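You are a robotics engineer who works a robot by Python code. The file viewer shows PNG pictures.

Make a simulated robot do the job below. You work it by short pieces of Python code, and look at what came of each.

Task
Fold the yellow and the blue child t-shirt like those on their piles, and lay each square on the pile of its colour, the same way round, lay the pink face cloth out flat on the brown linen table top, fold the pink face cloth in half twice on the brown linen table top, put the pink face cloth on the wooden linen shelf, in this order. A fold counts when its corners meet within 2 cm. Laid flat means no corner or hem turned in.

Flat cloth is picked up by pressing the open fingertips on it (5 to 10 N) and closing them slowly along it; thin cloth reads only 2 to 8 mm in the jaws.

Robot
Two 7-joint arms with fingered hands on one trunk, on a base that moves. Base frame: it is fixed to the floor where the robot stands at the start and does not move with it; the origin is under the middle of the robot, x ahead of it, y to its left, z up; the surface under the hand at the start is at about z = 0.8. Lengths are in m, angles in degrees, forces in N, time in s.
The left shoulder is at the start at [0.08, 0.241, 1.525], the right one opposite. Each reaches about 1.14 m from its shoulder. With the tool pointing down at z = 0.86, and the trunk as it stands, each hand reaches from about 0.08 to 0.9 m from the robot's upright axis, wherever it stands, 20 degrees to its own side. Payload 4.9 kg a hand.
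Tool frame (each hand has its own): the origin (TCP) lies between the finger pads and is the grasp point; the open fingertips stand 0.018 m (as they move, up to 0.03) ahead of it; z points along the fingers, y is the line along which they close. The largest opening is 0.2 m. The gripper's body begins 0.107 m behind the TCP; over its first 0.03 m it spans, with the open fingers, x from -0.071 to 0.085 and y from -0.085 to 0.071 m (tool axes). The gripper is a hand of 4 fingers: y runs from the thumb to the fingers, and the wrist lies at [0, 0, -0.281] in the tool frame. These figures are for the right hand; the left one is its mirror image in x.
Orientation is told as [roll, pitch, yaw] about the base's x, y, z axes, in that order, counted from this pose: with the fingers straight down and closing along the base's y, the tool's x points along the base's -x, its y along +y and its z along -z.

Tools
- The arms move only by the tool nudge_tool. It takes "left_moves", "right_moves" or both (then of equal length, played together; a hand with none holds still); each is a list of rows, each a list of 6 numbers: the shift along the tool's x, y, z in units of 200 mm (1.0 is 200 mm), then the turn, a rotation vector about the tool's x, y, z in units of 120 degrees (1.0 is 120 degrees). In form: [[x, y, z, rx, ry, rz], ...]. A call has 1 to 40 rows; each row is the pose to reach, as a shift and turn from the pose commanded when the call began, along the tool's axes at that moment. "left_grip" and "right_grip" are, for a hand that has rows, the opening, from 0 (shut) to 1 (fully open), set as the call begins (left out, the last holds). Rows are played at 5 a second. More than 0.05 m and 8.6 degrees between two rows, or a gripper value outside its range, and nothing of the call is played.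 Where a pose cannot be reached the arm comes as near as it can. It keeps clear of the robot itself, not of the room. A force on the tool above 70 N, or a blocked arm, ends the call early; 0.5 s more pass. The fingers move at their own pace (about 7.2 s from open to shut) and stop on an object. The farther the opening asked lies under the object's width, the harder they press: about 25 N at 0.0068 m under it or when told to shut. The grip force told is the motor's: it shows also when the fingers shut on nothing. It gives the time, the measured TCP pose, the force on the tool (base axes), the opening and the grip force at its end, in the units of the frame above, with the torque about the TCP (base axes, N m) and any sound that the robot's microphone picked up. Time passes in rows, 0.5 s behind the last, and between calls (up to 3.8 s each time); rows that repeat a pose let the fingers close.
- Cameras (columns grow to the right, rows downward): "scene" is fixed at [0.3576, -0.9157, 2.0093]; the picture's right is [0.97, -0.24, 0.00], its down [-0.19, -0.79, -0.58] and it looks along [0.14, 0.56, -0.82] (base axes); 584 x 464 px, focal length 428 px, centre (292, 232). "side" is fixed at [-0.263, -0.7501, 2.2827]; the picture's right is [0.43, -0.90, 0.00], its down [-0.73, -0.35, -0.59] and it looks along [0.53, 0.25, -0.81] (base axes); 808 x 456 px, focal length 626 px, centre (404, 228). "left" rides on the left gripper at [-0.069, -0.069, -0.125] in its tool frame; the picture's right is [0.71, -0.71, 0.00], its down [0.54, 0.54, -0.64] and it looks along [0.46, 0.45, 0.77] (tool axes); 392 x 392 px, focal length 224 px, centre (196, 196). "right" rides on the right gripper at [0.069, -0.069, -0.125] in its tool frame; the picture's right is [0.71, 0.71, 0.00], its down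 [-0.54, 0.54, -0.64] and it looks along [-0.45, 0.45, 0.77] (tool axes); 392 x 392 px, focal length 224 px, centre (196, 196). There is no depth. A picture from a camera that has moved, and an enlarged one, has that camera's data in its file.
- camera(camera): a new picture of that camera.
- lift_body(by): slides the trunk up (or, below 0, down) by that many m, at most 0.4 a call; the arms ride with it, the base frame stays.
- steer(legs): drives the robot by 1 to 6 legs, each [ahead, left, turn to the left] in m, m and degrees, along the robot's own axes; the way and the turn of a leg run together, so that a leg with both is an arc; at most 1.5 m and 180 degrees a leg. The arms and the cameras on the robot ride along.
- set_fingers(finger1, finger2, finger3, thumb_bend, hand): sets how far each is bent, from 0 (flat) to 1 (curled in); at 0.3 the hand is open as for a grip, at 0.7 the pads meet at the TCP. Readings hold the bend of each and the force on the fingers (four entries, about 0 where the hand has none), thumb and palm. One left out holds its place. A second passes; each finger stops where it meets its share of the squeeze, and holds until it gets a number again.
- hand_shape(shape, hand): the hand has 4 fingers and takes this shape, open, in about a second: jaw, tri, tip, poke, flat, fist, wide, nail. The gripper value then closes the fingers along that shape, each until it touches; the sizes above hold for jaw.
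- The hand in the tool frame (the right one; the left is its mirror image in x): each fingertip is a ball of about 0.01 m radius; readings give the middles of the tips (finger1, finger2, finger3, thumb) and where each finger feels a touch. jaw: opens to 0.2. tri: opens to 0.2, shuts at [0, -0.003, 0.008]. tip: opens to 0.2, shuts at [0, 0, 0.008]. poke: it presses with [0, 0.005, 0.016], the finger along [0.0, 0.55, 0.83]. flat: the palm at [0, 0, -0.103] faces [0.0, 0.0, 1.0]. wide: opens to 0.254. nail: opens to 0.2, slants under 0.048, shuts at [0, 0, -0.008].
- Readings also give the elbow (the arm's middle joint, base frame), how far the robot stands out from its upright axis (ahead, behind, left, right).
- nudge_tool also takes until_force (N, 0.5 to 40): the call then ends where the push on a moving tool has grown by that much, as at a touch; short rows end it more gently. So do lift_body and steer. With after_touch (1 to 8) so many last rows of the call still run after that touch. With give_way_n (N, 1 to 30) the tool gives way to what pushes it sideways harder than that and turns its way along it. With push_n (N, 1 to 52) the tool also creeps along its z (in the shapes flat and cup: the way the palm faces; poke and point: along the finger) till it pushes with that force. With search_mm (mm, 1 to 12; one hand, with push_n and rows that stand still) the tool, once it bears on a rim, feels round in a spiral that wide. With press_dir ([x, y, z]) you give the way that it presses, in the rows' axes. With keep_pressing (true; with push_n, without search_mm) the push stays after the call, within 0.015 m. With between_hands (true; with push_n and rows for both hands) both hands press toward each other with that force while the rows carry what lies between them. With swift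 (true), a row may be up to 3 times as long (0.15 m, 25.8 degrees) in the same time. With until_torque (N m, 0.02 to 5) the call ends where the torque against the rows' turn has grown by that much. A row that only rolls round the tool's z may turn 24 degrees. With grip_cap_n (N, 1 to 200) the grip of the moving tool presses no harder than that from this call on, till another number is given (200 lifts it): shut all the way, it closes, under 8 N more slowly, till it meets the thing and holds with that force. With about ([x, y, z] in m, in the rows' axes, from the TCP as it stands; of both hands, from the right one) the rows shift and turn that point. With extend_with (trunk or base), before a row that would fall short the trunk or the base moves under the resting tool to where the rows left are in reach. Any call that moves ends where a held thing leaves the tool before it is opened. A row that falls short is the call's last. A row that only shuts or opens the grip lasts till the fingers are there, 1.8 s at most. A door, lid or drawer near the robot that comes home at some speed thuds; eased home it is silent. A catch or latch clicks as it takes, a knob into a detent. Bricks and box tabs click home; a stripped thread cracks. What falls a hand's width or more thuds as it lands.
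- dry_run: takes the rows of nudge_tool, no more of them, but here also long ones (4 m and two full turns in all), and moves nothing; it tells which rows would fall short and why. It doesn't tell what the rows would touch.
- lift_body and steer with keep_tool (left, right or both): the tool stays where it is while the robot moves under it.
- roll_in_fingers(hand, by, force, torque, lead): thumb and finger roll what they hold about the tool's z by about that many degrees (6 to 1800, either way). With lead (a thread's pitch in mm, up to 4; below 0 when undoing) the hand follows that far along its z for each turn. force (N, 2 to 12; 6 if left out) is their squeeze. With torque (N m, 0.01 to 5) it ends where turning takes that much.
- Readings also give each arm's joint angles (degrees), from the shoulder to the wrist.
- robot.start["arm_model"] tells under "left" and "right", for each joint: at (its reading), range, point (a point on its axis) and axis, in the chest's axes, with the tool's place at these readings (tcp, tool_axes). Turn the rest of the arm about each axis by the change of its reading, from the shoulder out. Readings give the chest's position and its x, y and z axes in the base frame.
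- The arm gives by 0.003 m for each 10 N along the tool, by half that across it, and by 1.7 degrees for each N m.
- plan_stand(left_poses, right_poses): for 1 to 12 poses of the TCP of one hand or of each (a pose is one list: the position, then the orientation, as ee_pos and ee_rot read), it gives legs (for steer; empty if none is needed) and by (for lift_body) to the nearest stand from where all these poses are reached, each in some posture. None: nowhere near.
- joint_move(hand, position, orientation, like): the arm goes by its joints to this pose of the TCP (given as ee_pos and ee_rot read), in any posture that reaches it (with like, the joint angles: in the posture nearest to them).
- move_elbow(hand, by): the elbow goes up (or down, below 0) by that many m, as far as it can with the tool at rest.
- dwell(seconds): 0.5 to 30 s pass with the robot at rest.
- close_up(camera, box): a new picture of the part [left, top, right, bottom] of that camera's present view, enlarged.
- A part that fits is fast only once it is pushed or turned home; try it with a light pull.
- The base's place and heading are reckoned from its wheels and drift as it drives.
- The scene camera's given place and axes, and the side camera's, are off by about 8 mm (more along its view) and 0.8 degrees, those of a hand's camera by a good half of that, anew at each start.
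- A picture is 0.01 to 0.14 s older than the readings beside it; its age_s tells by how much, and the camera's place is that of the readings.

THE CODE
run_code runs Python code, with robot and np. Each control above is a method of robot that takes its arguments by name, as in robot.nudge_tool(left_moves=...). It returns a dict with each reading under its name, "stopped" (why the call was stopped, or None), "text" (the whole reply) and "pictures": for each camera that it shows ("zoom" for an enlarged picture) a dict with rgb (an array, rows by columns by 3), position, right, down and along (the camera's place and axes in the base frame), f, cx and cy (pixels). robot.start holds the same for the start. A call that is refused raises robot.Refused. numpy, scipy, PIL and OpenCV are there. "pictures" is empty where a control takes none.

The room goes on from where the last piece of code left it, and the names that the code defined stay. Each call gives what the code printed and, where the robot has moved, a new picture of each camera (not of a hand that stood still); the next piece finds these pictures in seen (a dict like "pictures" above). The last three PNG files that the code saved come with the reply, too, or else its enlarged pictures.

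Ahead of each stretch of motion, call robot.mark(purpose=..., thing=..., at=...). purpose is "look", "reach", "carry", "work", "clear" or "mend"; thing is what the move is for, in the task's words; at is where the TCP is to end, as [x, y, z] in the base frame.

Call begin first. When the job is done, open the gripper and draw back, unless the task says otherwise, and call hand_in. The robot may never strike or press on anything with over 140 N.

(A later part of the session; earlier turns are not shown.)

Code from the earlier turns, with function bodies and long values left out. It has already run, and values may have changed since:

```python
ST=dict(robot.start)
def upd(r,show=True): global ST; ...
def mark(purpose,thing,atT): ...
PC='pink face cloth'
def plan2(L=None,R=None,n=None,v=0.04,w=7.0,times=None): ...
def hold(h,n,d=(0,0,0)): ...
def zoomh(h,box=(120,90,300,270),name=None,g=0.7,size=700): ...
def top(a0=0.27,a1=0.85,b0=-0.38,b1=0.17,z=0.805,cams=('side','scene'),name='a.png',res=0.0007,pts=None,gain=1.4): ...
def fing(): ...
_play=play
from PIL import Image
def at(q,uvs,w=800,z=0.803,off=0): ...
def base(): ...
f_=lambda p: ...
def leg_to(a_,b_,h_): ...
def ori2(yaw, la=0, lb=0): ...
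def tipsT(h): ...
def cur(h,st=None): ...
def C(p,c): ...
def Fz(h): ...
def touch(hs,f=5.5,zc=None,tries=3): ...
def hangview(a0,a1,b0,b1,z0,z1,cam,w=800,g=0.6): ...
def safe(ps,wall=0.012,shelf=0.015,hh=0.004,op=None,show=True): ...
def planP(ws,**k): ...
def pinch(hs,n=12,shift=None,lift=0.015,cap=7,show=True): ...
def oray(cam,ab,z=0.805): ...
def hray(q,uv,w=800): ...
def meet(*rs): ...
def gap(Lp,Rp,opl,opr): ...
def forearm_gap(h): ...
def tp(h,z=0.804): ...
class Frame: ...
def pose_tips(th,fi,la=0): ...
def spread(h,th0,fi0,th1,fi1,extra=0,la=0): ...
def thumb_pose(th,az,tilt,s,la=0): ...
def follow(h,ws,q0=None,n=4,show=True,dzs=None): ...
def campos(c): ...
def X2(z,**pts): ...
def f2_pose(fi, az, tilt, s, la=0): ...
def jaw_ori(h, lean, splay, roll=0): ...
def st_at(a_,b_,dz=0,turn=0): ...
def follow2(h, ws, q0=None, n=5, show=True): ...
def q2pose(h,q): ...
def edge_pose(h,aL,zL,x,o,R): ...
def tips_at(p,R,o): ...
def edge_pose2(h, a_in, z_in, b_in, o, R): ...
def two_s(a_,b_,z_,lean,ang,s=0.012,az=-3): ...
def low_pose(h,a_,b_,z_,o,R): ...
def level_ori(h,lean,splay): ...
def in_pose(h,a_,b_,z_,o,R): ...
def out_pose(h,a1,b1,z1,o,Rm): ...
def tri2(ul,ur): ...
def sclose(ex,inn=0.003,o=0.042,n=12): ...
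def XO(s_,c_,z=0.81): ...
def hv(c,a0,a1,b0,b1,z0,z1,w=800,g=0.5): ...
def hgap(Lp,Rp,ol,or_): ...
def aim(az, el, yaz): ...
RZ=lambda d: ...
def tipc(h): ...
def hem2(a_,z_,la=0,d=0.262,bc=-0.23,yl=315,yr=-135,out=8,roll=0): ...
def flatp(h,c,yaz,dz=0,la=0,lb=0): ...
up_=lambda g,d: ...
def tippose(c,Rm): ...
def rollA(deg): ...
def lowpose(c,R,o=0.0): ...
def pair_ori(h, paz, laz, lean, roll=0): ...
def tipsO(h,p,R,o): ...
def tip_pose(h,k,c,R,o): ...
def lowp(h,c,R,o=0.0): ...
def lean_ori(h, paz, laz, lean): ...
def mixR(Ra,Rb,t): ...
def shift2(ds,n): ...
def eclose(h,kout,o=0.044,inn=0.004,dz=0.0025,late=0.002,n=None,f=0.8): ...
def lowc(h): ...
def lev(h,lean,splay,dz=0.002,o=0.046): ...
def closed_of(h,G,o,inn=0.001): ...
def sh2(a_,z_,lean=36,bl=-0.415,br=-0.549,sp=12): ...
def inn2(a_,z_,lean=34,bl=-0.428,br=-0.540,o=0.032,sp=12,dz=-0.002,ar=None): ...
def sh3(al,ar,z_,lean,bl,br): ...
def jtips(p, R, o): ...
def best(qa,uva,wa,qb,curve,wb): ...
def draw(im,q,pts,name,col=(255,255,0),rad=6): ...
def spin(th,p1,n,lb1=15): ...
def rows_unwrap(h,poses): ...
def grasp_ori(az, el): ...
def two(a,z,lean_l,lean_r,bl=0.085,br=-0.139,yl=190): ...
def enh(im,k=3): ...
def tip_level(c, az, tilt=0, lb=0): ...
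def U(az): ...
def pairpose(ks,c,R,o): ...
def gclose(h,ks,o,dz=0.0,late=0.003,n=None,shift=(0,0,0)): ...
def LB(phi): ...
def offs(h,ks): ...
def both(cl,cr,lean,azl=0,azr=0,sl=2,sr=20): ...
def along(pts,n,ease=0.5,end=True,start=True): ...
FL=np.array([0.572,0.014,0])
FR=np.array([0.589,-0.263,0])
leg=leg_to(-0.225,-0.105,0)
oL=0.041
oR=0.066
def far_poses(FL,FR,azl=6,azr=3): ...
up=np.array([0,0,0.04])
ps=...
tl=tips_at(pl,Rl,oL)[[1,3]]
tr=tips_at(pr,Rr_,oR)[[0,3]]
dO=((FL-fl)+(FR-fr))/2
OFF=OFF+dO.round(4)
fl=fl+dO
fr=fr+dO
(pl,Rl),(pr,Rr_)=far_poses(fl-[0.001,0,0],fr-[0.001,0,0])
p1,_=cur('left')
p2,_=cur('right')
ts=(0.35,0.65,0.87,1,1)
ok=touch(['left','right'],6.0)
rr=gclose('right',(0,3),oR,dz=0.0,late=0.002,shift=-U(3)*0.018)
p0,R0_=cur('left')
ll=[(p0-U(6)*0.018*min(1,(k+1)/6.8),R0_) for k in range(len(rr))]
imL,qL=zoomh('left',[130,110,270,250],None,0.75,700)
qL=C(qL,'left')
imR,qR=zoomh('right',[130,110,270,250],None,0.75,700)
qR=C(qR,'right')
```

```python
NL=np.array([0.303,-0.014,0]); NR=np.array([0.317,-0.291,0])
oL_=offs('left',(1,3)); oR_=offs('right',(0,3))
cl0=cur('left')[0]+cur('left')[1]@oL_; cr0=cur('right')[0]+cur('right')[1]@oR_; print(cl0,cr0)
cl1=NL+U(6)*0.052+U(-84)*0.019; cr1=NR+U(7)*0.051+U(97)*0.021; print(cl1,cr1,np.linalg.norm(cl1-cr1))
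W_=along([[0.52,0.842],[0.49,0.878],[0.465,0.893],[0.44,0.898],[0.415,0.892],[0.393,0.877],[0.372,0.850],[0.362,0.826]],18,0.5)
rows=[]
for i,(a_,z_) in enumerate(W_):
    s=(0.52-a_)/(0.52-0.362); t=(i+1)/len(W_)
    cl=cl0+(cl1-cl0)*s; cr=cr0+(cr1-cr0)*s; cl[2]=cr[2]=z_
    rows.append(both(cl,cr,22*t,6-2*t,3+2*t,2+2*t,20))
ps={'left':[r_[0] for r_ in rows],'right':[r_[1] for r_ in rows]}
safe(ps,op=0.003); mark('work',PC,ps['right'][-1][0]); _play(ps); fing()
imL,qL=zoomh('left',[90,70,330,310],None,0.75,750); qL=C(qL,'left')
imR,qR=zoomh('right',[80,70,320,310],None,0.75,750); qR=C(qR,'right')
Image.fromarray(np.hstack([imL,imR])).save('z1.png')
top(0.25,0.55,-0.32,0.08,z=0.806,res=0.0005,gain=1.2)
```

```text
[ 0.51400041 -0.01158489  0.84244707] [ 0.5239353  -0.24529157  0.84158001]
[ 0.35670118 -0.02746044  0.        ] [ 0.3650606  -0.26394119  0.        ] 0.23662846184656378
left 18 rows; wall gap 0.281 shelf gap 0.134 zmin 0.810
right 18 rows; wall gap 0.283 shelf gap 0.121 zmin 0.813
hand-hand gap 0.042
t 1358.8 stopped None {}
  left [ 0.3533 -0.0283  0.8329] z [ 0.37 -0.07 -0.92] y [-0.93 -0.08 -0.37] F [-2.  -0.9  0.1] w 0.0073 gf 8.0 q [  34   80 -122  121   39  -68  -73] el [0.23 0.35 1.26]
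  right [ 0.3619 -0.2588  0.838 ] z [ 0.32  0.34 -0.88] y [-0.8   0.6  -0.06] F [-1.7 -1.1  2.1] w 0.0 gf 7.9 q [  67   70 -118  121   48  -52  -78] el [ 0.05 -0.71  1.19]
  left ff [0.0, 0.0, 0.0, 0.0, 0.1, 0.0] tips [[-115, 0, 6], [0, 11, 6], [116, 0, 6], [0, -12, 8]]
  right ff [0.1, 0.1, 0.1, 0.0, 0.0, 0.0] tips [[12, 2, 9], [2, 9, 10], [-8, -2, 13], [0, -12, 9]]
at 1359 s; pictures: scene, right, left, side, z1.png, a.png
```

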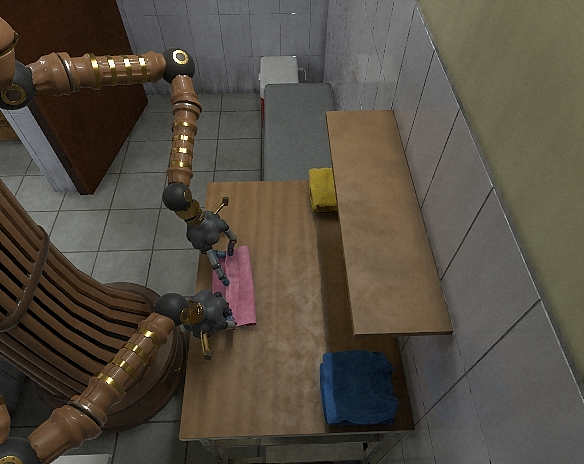

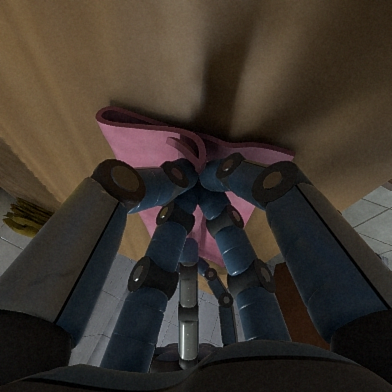

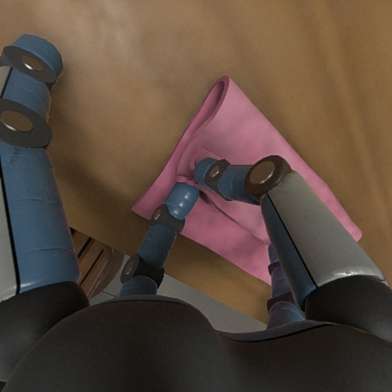

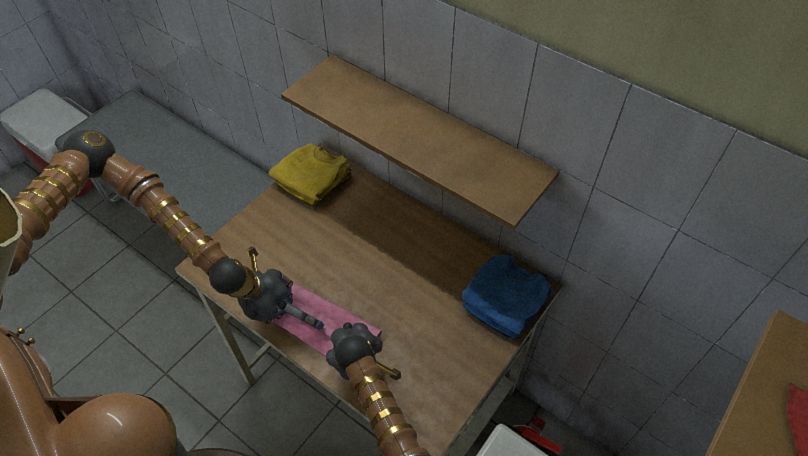

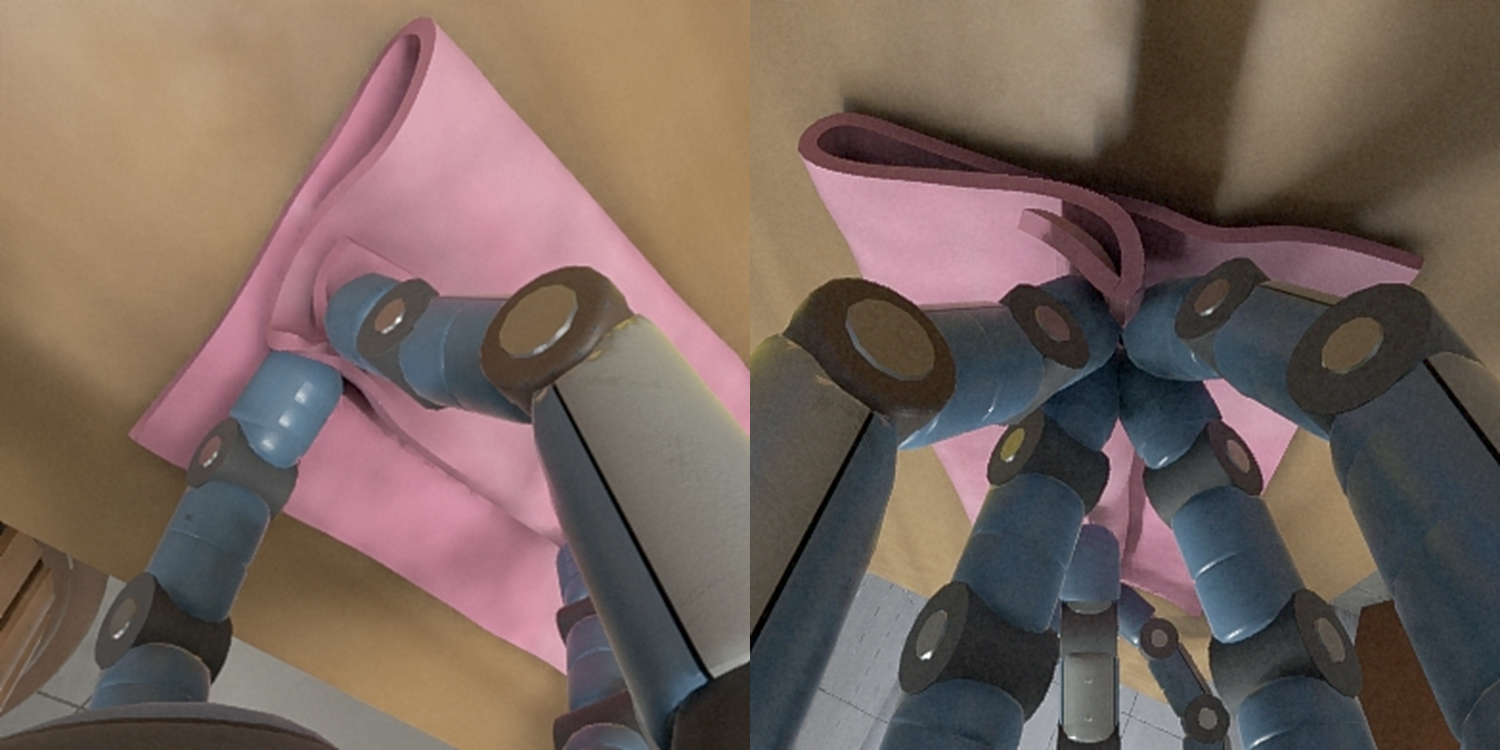

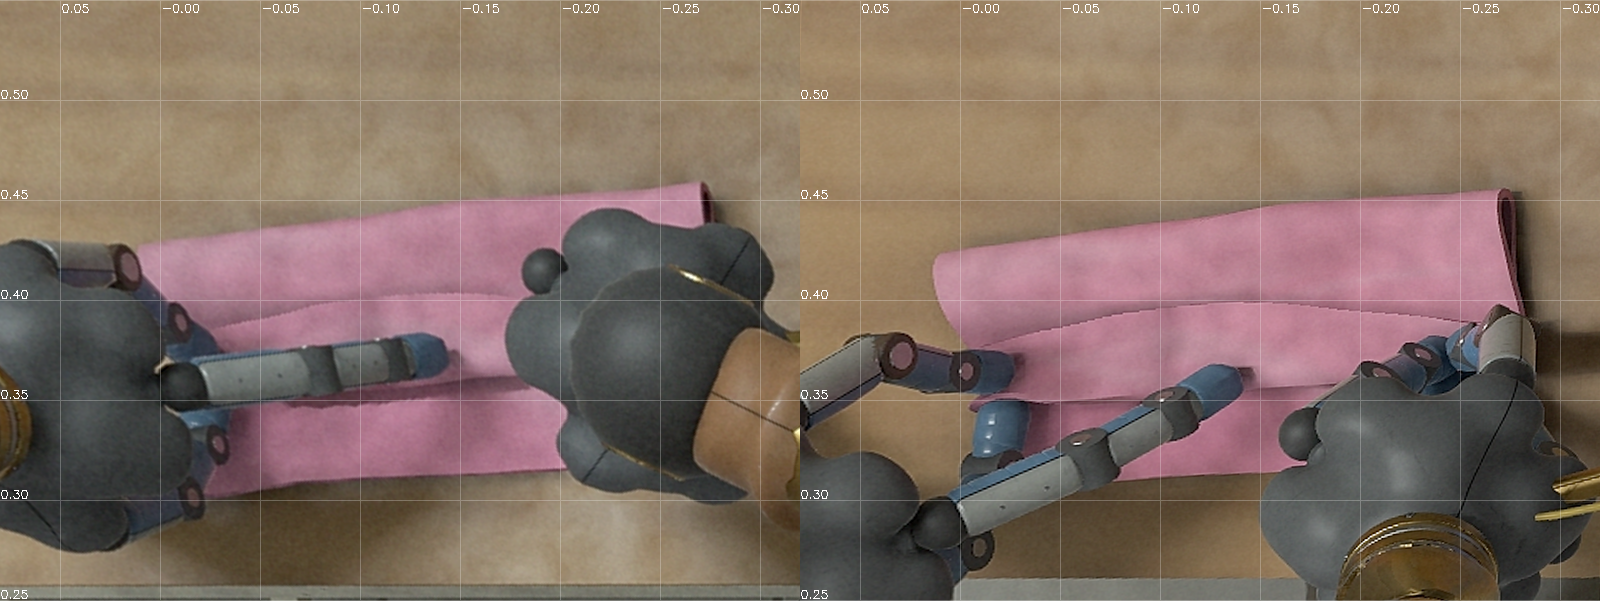

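```python
print('L',at(qL,[(130,436)],750,0.802),at(qL,[(430,20)],750,0.808),at(qL,[(345,238)],750,0.812))
print('R',at(qR,[(672,264)],750,0.803),at(qR,[(48,150)],750,0.812),at(qR,[(272,222)],750,0.82))
print(tipsT('left').round(3),tipsT('right').round(3))
```

```text
L [[ 0.3015 -0.0136  0.802 ]] [[0.4275 0.0037 0.808 ]] [[ 0.3789 -0.0159  0.812 ]]
R [[ 0.3125 -0.288   0.803 ]] [[ 0.4591 -0.2651  0.812 ]] [[ 0.3936 -0.278   0.82  ]]
[[ 0.351  0.086  0.816]
 [ 0.345 -0.03   0.824]
 [ 0.361 -0.144  0.837]
 [ 0.367 -0.028  0.83 ]] [[ 0.356 -0.263  0.824]
 [ 0.357 -0.252  0.827]
 [ 0.372 -0.25   0.831]
 [ 0.375 -0.262  0.831]]
at 1359 s; pictures: none, as the robot has not moved
```

```python
pl,Rl=cur('left'); pr,Rr_=cur('right')
dl=np.array([0.009,0.003,0]); dr=np.array([-0.018,-0.003,0])
L=[];Rr=[]
for s,h in((0.1,0.012),(0.45,0.021),(0.8,0.019),(0.95,0.009),(1,0.0)):
    L.append((pl+dl*s+[0,0,h],Rl)); Rr.append((pr+dr*s+[0,0,h],Rr_))
_play({'left':L,'right':Rr},check=False,show=False)
imL,qL=zoomh('left',[90,70,330,310],None,0.75,750); qL=C(qL,'left')
imR,qR=zoomh('right',[80,70,320,310],None,0.75,750); qR=C(qR,'right')
Image.fromarray(np.hstack([imL,imR])).save('z1.png'); fing()
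```

```text
left ff [0.0, 0.1, 0.0, 0.0, 0.0, 0.0] tips [[-115, 0, 6], [0, 11, 6], [116, 0, 6], [0, -12, 8]]
  right ff [0.0, 0.0, 0.0, 0.0, 0.1, 0.0] tips [[12, 2, 9], [2, 9, 10], [-8, -2, 13], [0, -12, 9]]
at 1360 s; pictures: scene, right, left, side, z1.png
```

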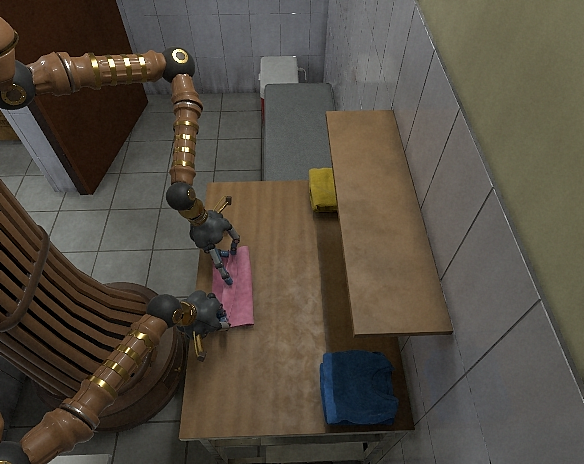

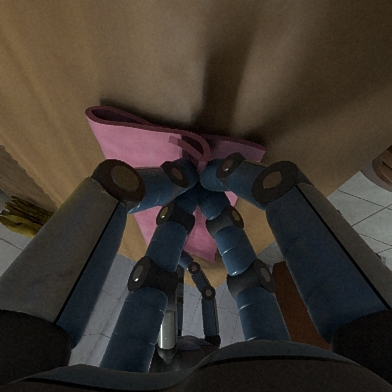

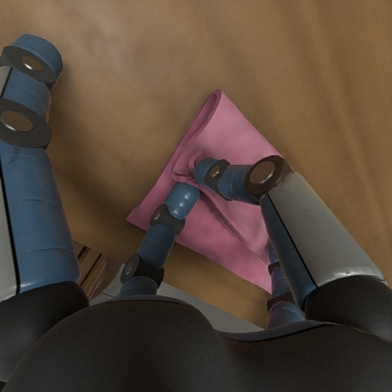

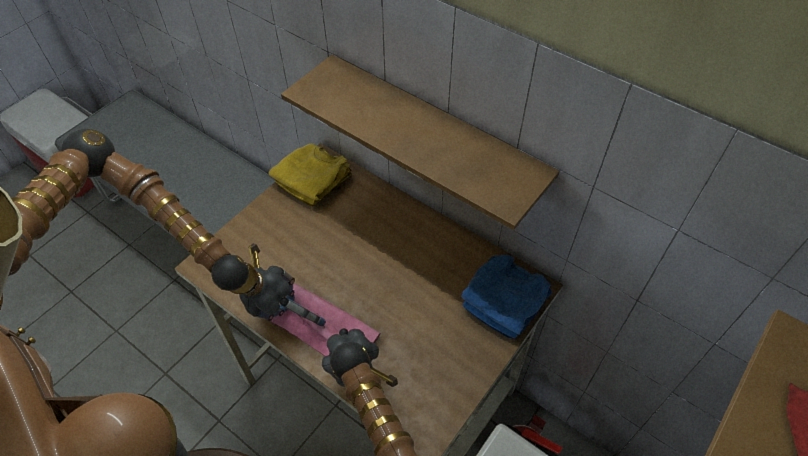

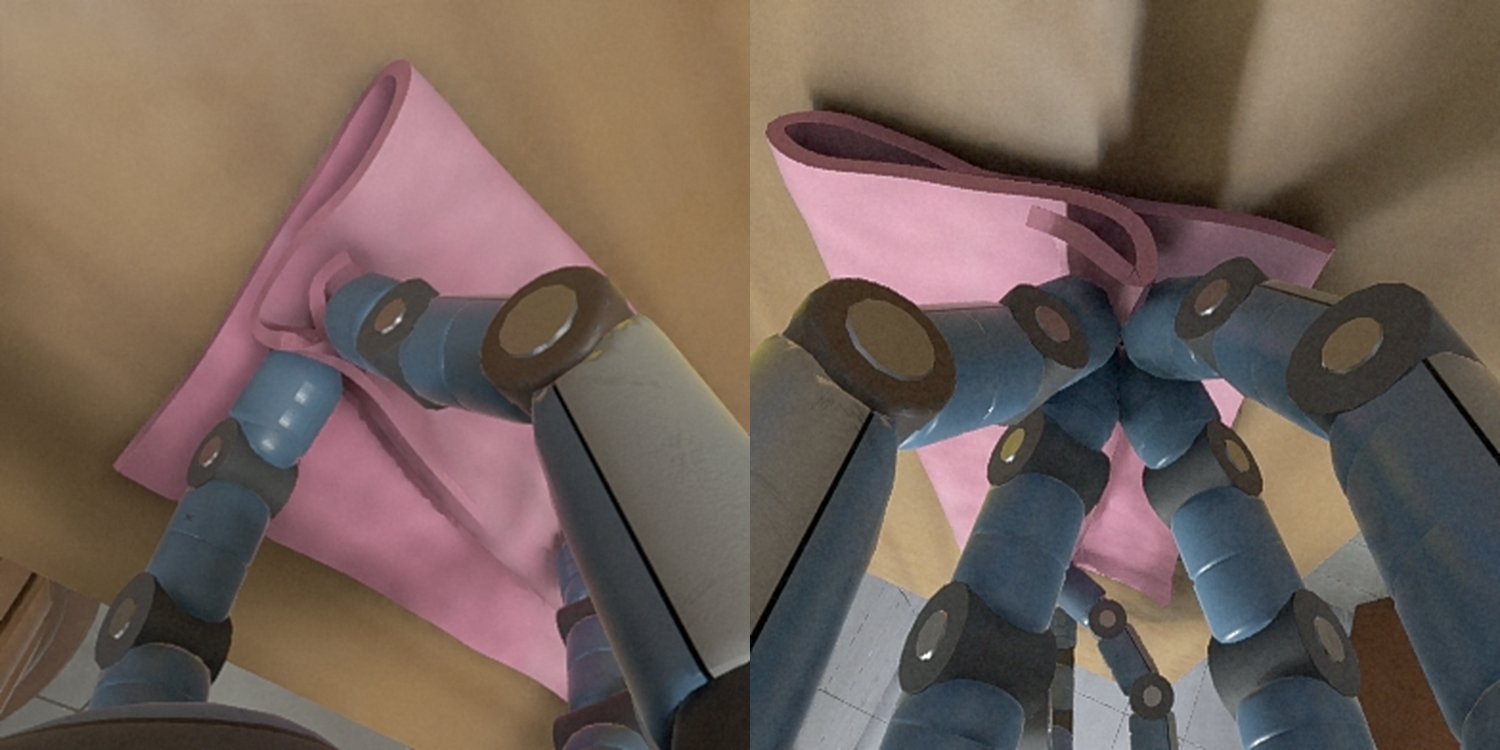

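```python
print('L',at(qL,[(113,467)],750,0.802),at(qL,[(407,62)],750,0.808),'R',at(qR,[(584,245)],750,0.803),at(qR,[(16,135)],750,0.812))
pl,Rl=cur('left'); pr,Rr_=cur('right')
mark('clear',PC,pr+np.array([-0.05,0,0.06]))
steps=[(0,0),(0,0),(0.002,0.001),(0.008,0.002),(0.017,0.002),(0.027,0.002),(0.037,0.003),(0.046,0.008),(0.052,0.02),(0.055,0.04),(0.055,0.058),(0.055,0.065)]
ps={'left':[(pl+np.array([-d,0,h]),Rl) for d,h in steps],'right':[(pr+np.array([-d,0.003*min(1,d/0.01),h+0.002*min(1,d/0.01)]),Rr_) for d,h in steps]}
_play(ps,lg=0.03/0.2,rg_=0.03/0.2); fing()
imL,qL=zoomh('left',[90,30,370,310],None,0.75,750); qL=C(qL,'left')
imR,qR=zoomh('right',[50,40,330,320],None,0.75,750); qR=C(qR,'right')
Image.fromarray(np.hstack([imL,imR])).save('z1.png')
top(0.25,0.55,-0.32,0.08,z=0.806,res=0.0005,gain=1.2)
```

```text
L [[ 0.301  -0.0129  0.802 ]] [[0.4271 0.0041 0.808 ]] R [[ 0.3121 -0.289   0.803 ]] [[ 0.449  -0.2706  0.812 ]]
t 1363.8 stopped None {}
  left [ 0.3078 -0.0245  0.8969] z [ 0.37 -0.07 -0.92] y [-0.93 -0.08 -0.37] F [-1.1 -0.8 -1.9] w 0.0298 gf 0.2 q [  36   83 -119  132   42  -75  -70] el [0.23 0.37 1.29]
  right [ 0.2889 -0.2586  0.9044] z [ 0.32  0.34 -0.88] y [-0.8   0.6  -0.06] F [-2.1  0.7 -0.8] w 0.0301 gf 0.2 q [  73   74 -117  136   47  -58  -71] el [ 0.01 -0.74  1.22]
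  left ff [0.1, 0.0, 0.0, 0.0, 0.1, 0.1] tips [[-146, 0, -13], [-1, 25, 8], [146, 0, -13], [0, -25, 8]]
  right ff [0.1, 0.0, 0.0, 0.1, 0.0, 0.0] tips [[25, 0, 8], [0, 24, 8], [-25, 0, 7], [0, -25, 8]]
at 1364 s; pictures: scene, right, left, side, z1.png, a.png
```

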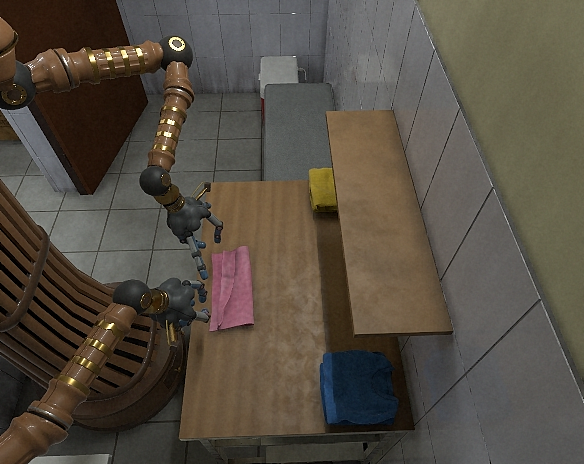

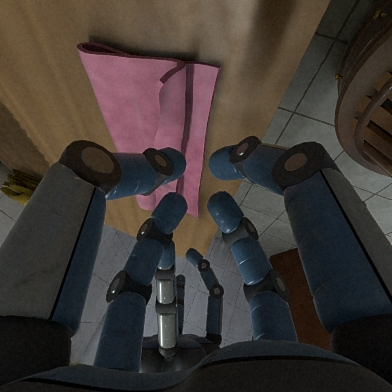

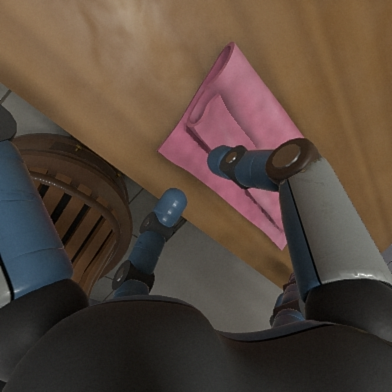

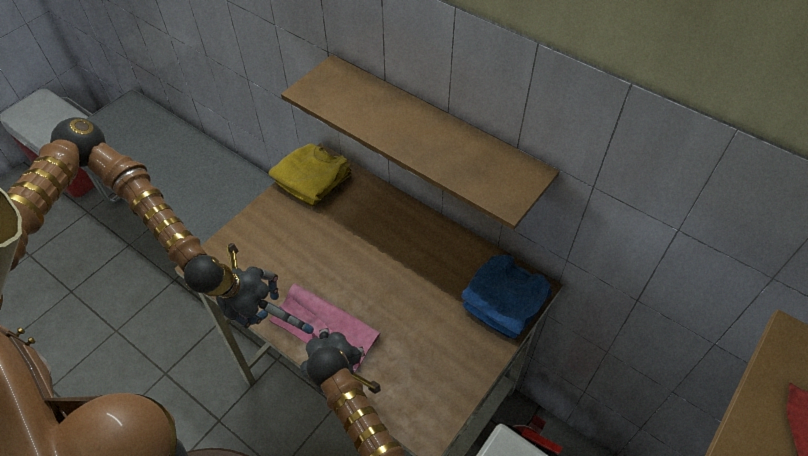

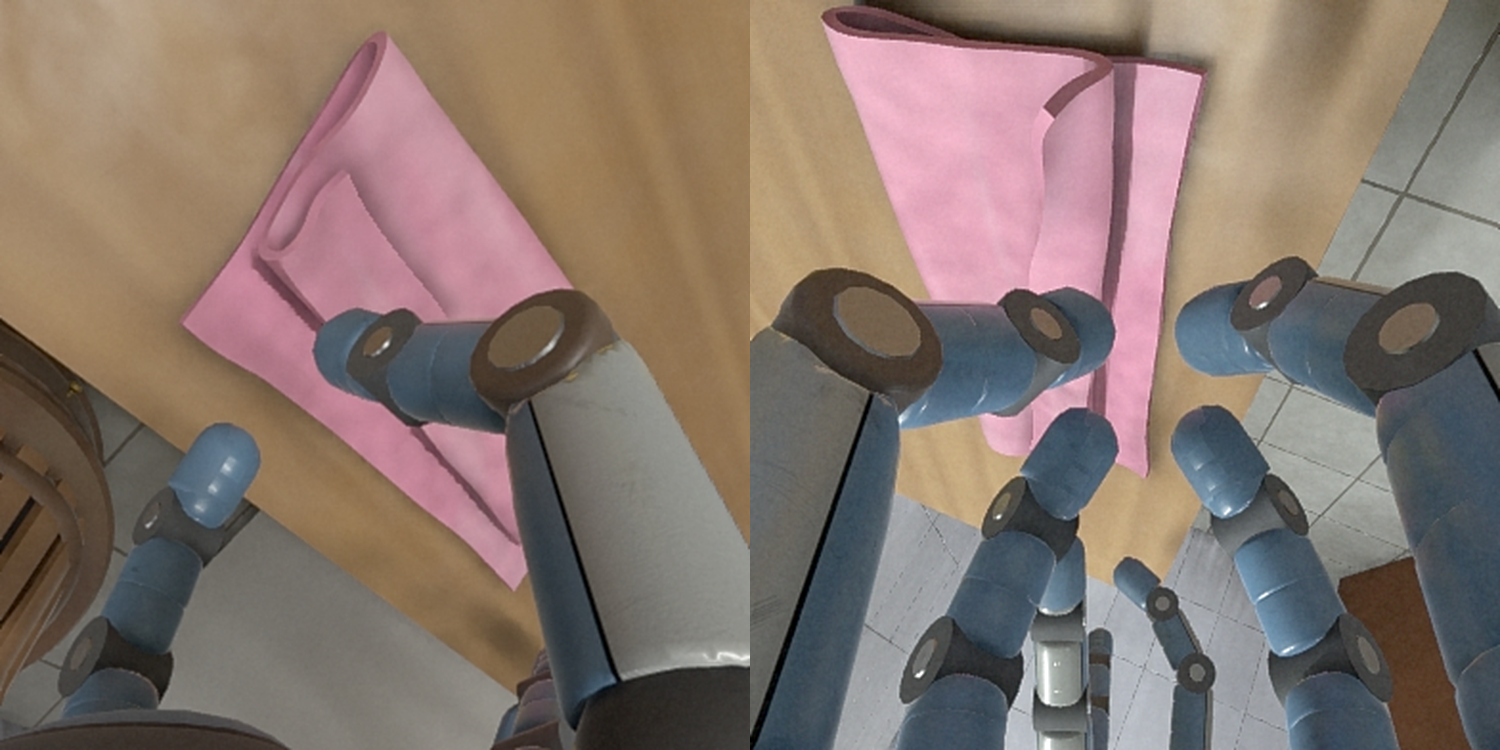

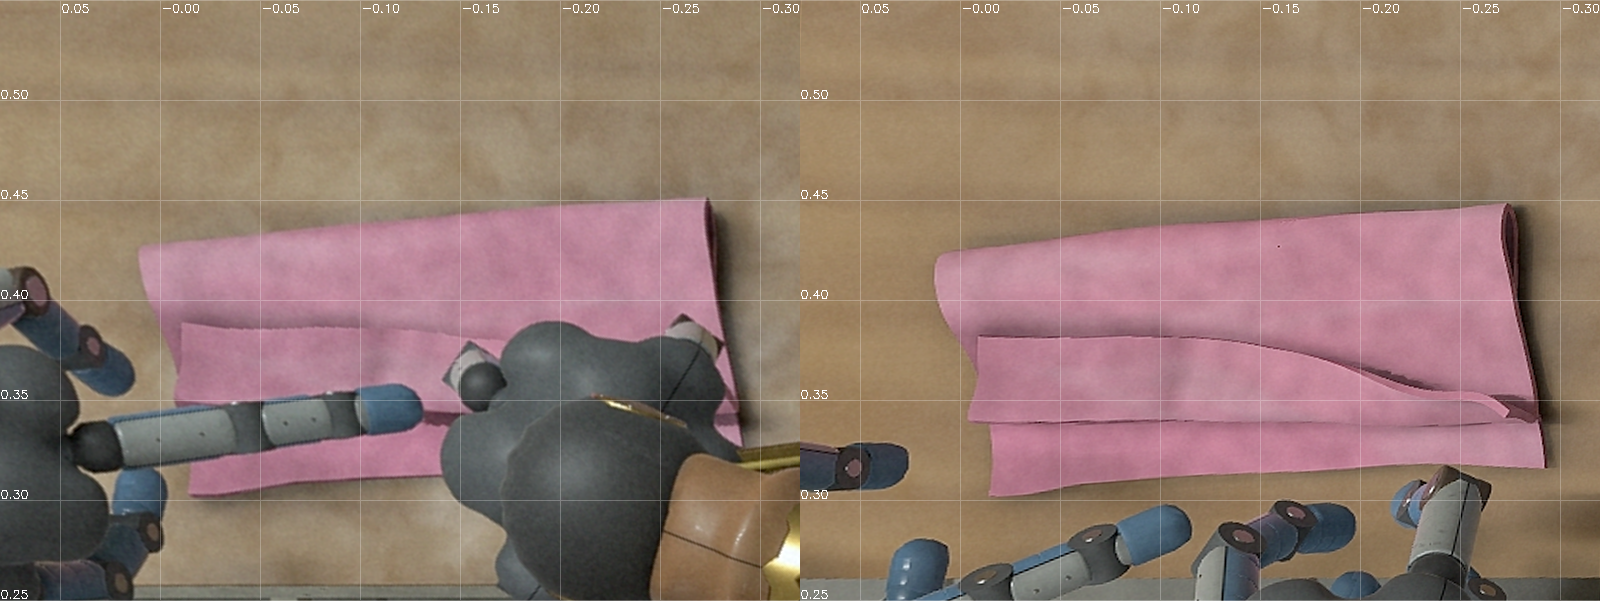

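```python
ftc=np.array([[-0.116,0,0.0065],[0,0.0105,0.0085],[0.116,0,0.0065],[0,-0.0095,0.009]])
Rs=LB(22)@RZ(2)@ori2(90,0,-2.6); print((ftc@Rs.T).round(4))
def sw(a_,z_): return (np.array([a_,-0.040,z_])-Rs@ftc[1],Rs)
ps=plan2(L=[sw(0.385,0.868),sw(0.397,0.838)],n=9)
ps['left']+=[sw(a_,z_) for a_,z_ in((0.394,0.829),(0.388,0.8228),(0.380,0.8212),(0.370,0.8208),(0.359,0.8208),(0.348,0.8208),(0.337,0.8208),(0.326,0.821),(0.315,0.822),(0.305,0.826),(0.297,0.838),(0.294,0.858),(0.294,0.875),(0.294,0.882))]
safe(ps,op=0.003); mark('mend',PC,sw(0.305,0.826)[0]); _play(ps,lg=0); fing()
imL,qL=zoomh('left',[90,30,370,310],None,0.75,750); qL=C(qL,'left')
imR,qR=zoomh('right',[50,30,330,310],None,0.75,750); qR=C(qR,'right')
Image.fromarray(np.hstack([imL,imR])).save('z1.png')
top(0.25,0.55,-0.32,0.08,z=0.806,res=0.0005,gain=1.2)
```

```text
[[-0.0033  0.1161 -0.0027]
 [-0.0066  0.     -0.0118]
 [ 0.0081 -0.1155 -0.0094]
 [ 0.0122  0.0007 -0.0048]]
left 23 rows; wall gap 0.410 shelf gap 0.287 zmin 0.811
hand-hand gap 0.028
t 1368.9 stopped None {}
  left [ 0.3007 -0.0404  0.8939] z [ 0.37  0.04 -0.93] y [-0.93 -0.03 -0.38] F [-2.8  0.7 -0.7] w 0.0 gf 3.1 q [  29   83 -118  130   45  -83  -68] el [0.26 0.32 1.29]
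  right [ 0.289  -0.259   0.9041] z [ 0.32  0.34 -0.88] y [-0.8   0.6  -0.06] F [-2.   0.6 -0.4] w 0.0301 gf 0.0 q [  73   74 -117  136   47  -58  -71] el [ 0.01 -0.74  1.22]
  left ff [0.0, 0.0, 0.0, 0.1, 0.1, 0.0] tips [[-127, 0, 1], [1, 10, 8], [125, 0, 1], [0, -7, 7]]
  right ff [0.1, 0.0, 0.0, 0.0, 0.0, 0.0] tips [[25, 0, 8], [0, 24, 8], [-25, 0, 7], [0, -25, 8]]
at 1369 s; pictures: scene, left, side, z1.png, a.png
```

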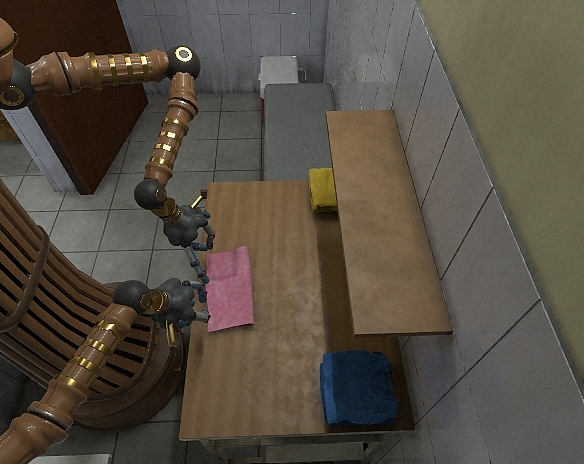

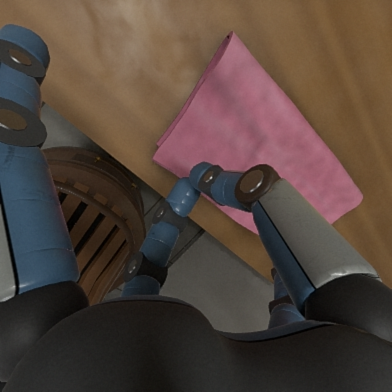

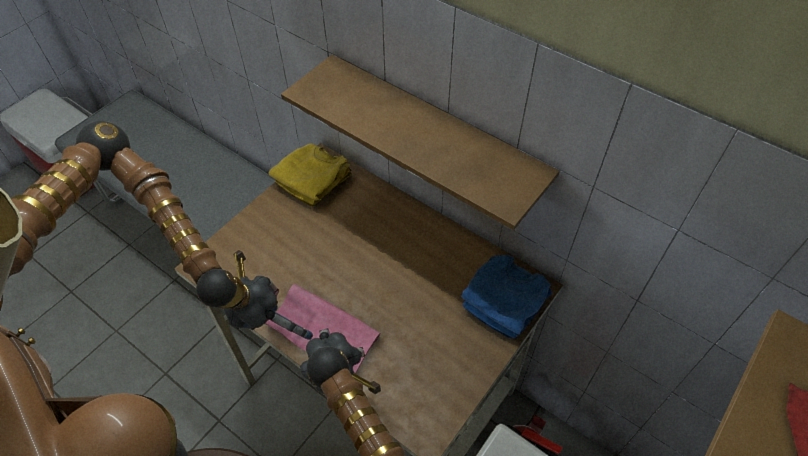

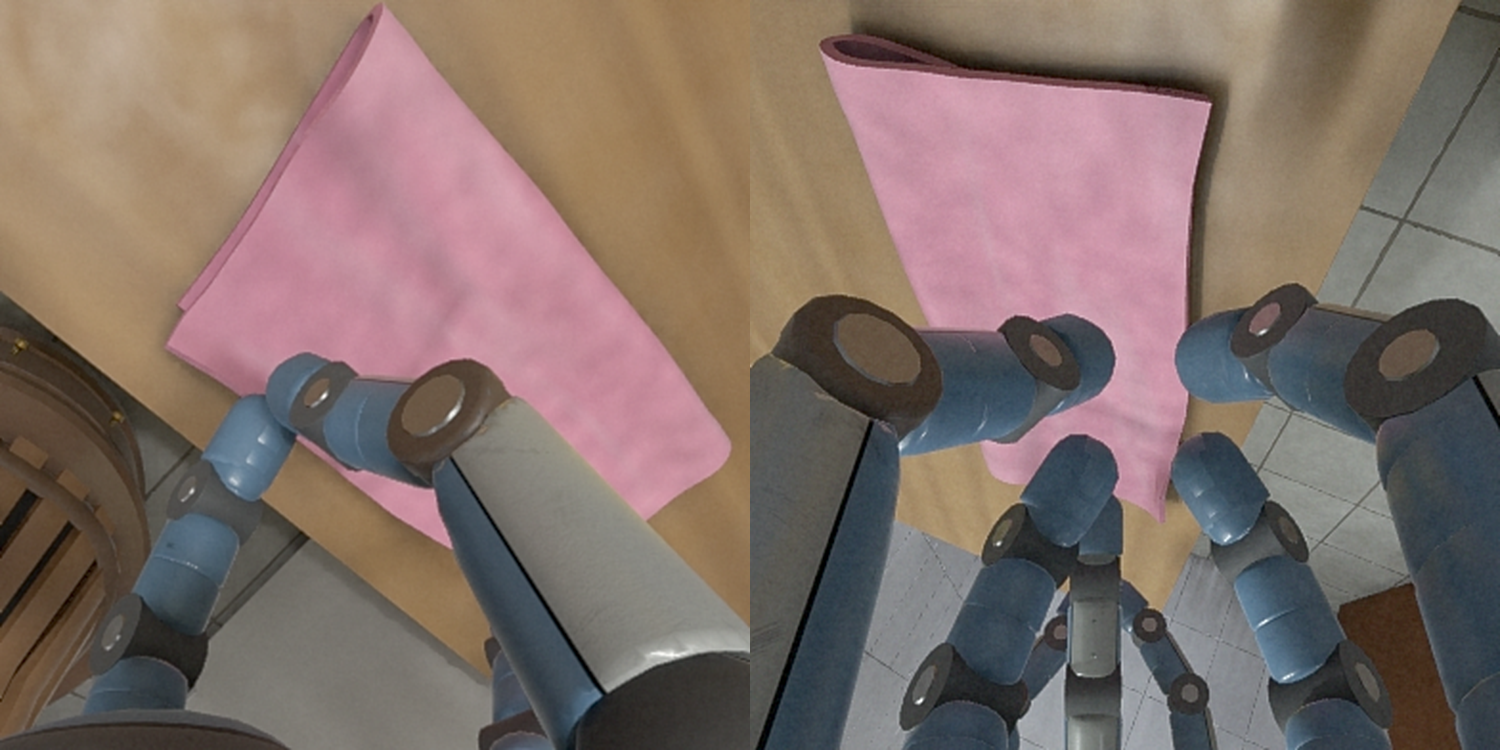

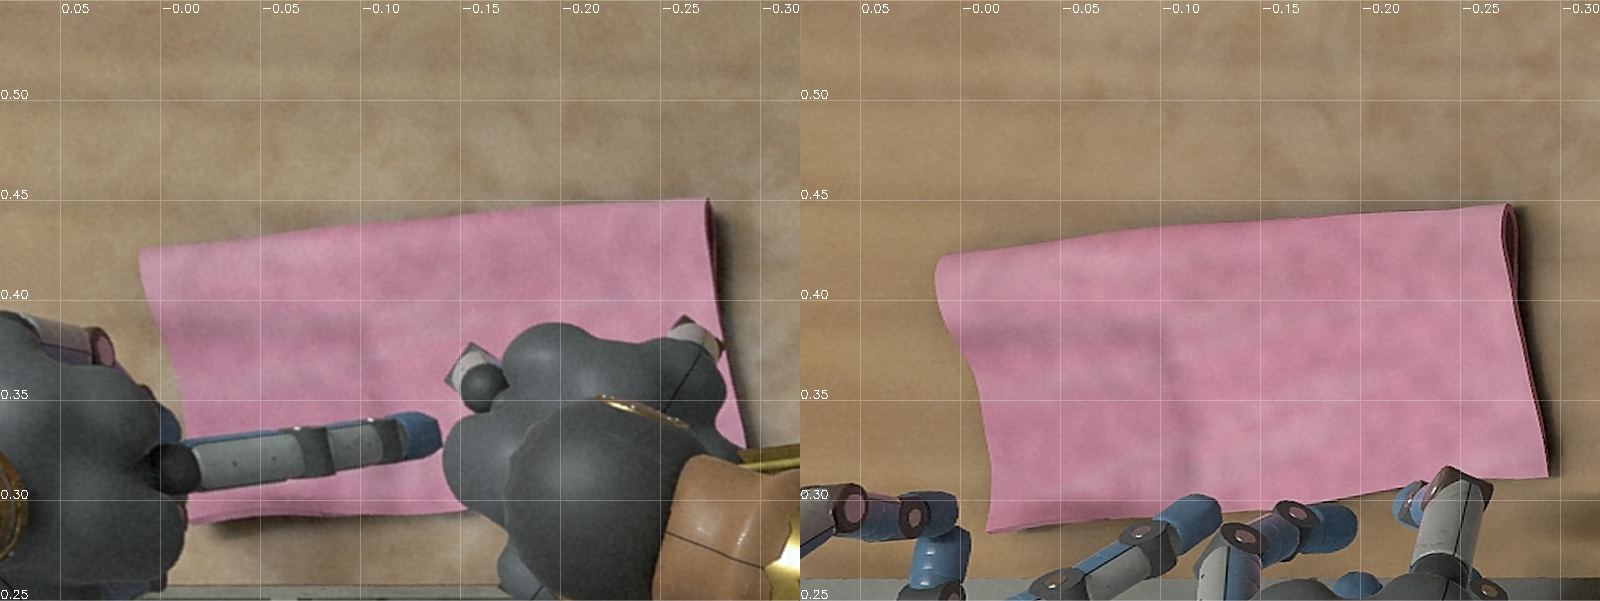

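```python
imL2,qL2=zoomh('left',[135,115,201,181],'z1.png',0.7,900); qL2=C(qL2,'left')
im2,qc=hangview(0.27,0.34,-0.06,0.01,0.80,0.81,'scene',w=700,g=0.75); Image.fromarray(im2).save('z2.png')
print(at(qL,[(167,348),(179,305)],750,0.803),at(qL,[(167,348)],750,0.807))
```

```text
[[ 0.2845 -0.0199  0.803 ]
 [ 0.3005 -0.0123  0.803 ]] [[ 0.2851 -0.0191  0.807 ]]
at 1369 s; pictures: z1.png, z2.png
```

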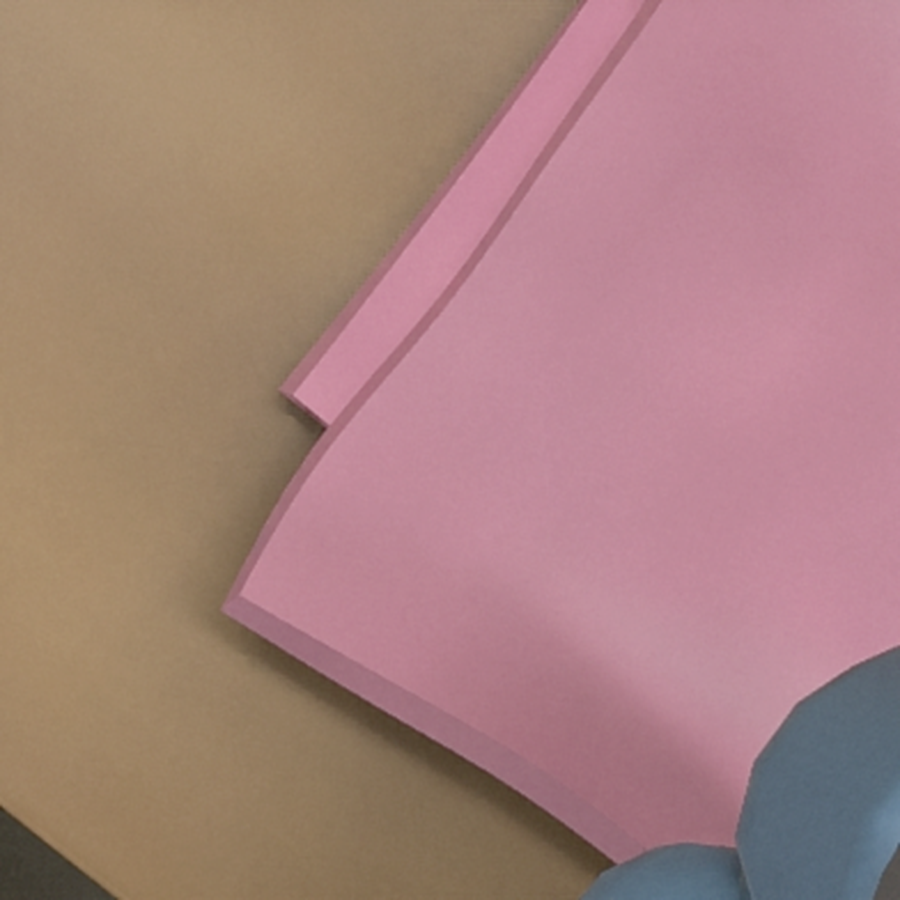

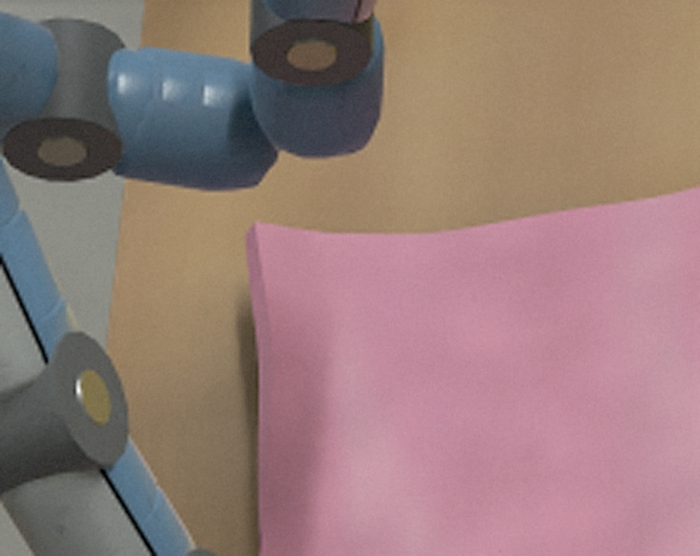

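```python
print(at(qL,[(167,348),(215,375),(262,398),(390,508),(450,547)],750,0.806).tolist())
oL=0.036
K=np.array([0.285,-0.0192,0]); cK=K+U(-84)*0.0335+U(6)*0.0075+[0,0,0.8132]
RK=RZ(6)@ori2(180,-10,0); pK=cK-RK[:,2]*0.008
print(tips_at(pK,RK,oL)[[1,3]].round(4))
ps=plan2(L=[(pK+np.array([0,0,0.04]),RK)],n=13); safe(ps,op=0.036)
mark('mend',PC,pK); _play(ps,lg=oL/0.2)
imL,qL=zoomh('left',[110,60,290,240],None,0.75,900); qL=C(qL,'left')
tl=tips_at(pK,RK,oL)[[1,3]]; tl[:,2]=0.806; draw(imL,qL,np.vstack([tl,[[0.3005,-0.0123,0.803],[0.308,-0.07,0.803]]]),'z1.png')
```

```text
[[0.2849, -0.0193, 0.806], [0.2892, -0.0411, 0.806], [0.2949, -0.063, 0.806], [0.2958, -0.1511, 0.806], [0.3012, -0.1959, 0.806]]
[[ 0.2989 -0.0796  0.8132]
 [ 0.293  -0.0239  0.8132]]
left 14 rows; wall gap 0.426 shelf gap 0.349 zmin 0.832
hand-hand gap 0.026
t 1372.3 stopped None {}
  left [ 0.2949 -0.0522  0.8613] z [ 0.17  0.02 -0.99] y [ 0.1  -0.99 -0.01] F [-0.9  1.2  0.5] w 0.0372 gf 0.0 q [  38   56 -102  122   45  -98   -1] el [0.17 0.33 1.11]
  right [ 0.2889 -0.2591  0.9041] z [ 0.32  0.34 -0.88] y [-0.8   0.6  -0.06] F [-1.9  0.3 -0.4] w 0.0301 gf 0.0 q [  73   74 -117  136   47  -58  -71] el [ 0.01 -0.74  1.22]
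at 1372 s; pictures: scene, left, side, z1.png
```

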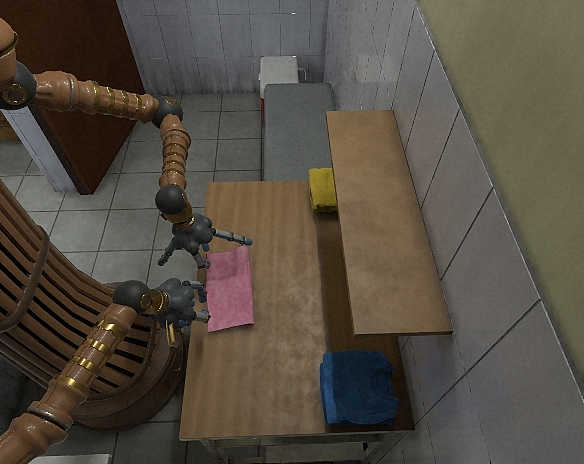

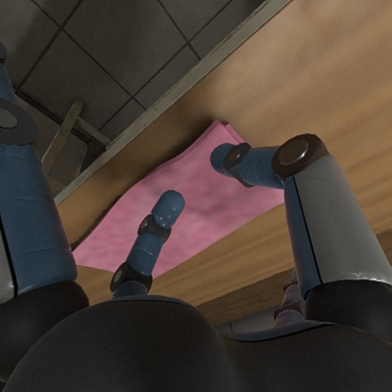

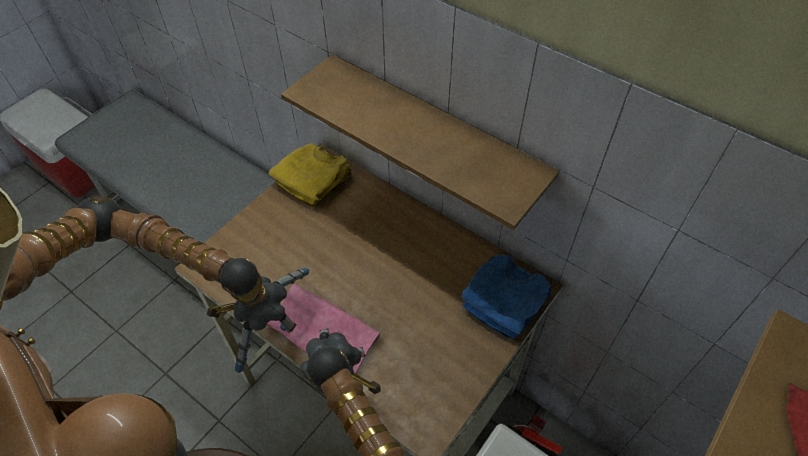

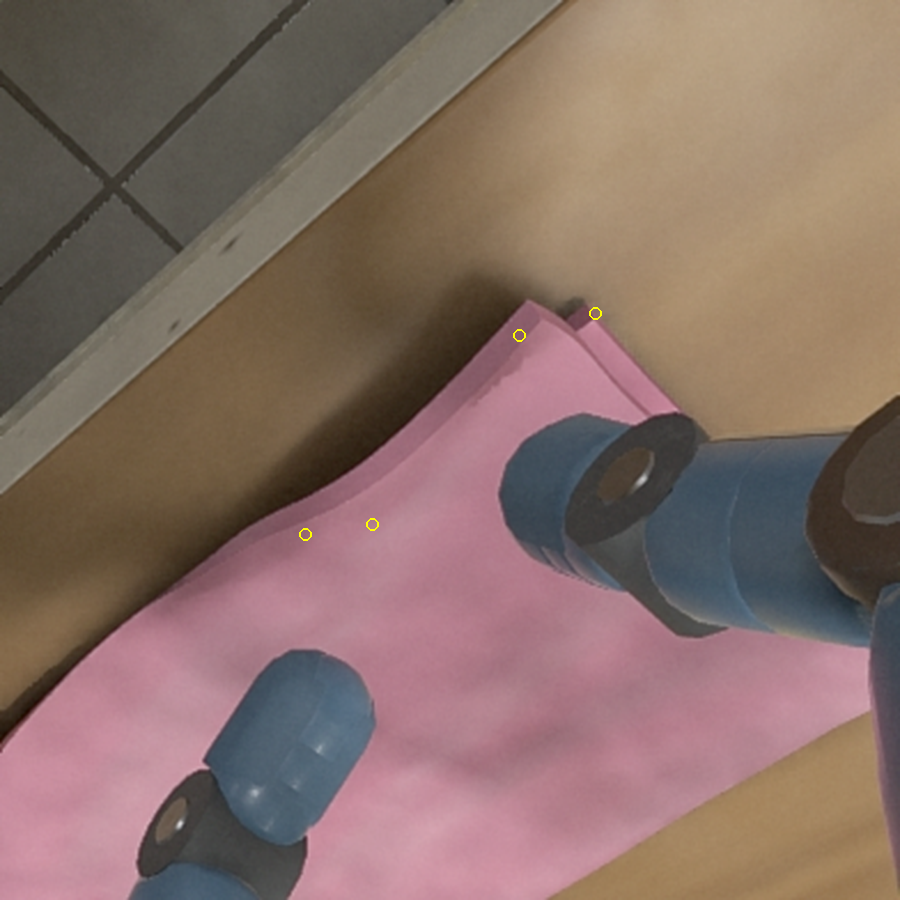

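```python
print('top lower edge',meet(hray(qL2,(222,609),900),hray(qL,(529,299),900)),'top upper edge',meet(hray(qL2,(239,596),900),hray(qL,(544,318),900)))
print('bottom upper edge',meet(hray(qL2,(295,395),900),hray(qL,(596,321),900)),at(qL,[(596,321)],900,0.803))
imL3,qL3=zoomh('left',[165,100,245,180],'z1.png',0.7,900); qL3=C(qL3,'left')
im1,qs=hangview(0.27,0.34,-0.16,0.01,0.80,0.81,'side',w=900,g=0.75); Image.fromarray(im1).save('z2.png')
```

```text
top lower edge (array([ 0.2852, -0.0175,  0.812 ]), [0.0004, 0.0004]) top upper edge (array([ 0.2873, -0.0169,  0.816 ]), [0.0004, 0.0004])
bottom upper edge (array([ 0.3005, -0.0123,  0.8049]), [0.0005, 0.0005]) [[ 0.3017 -0.013   0.803 ]]
at 1372 s; pictures: z1.png, z2.png
```

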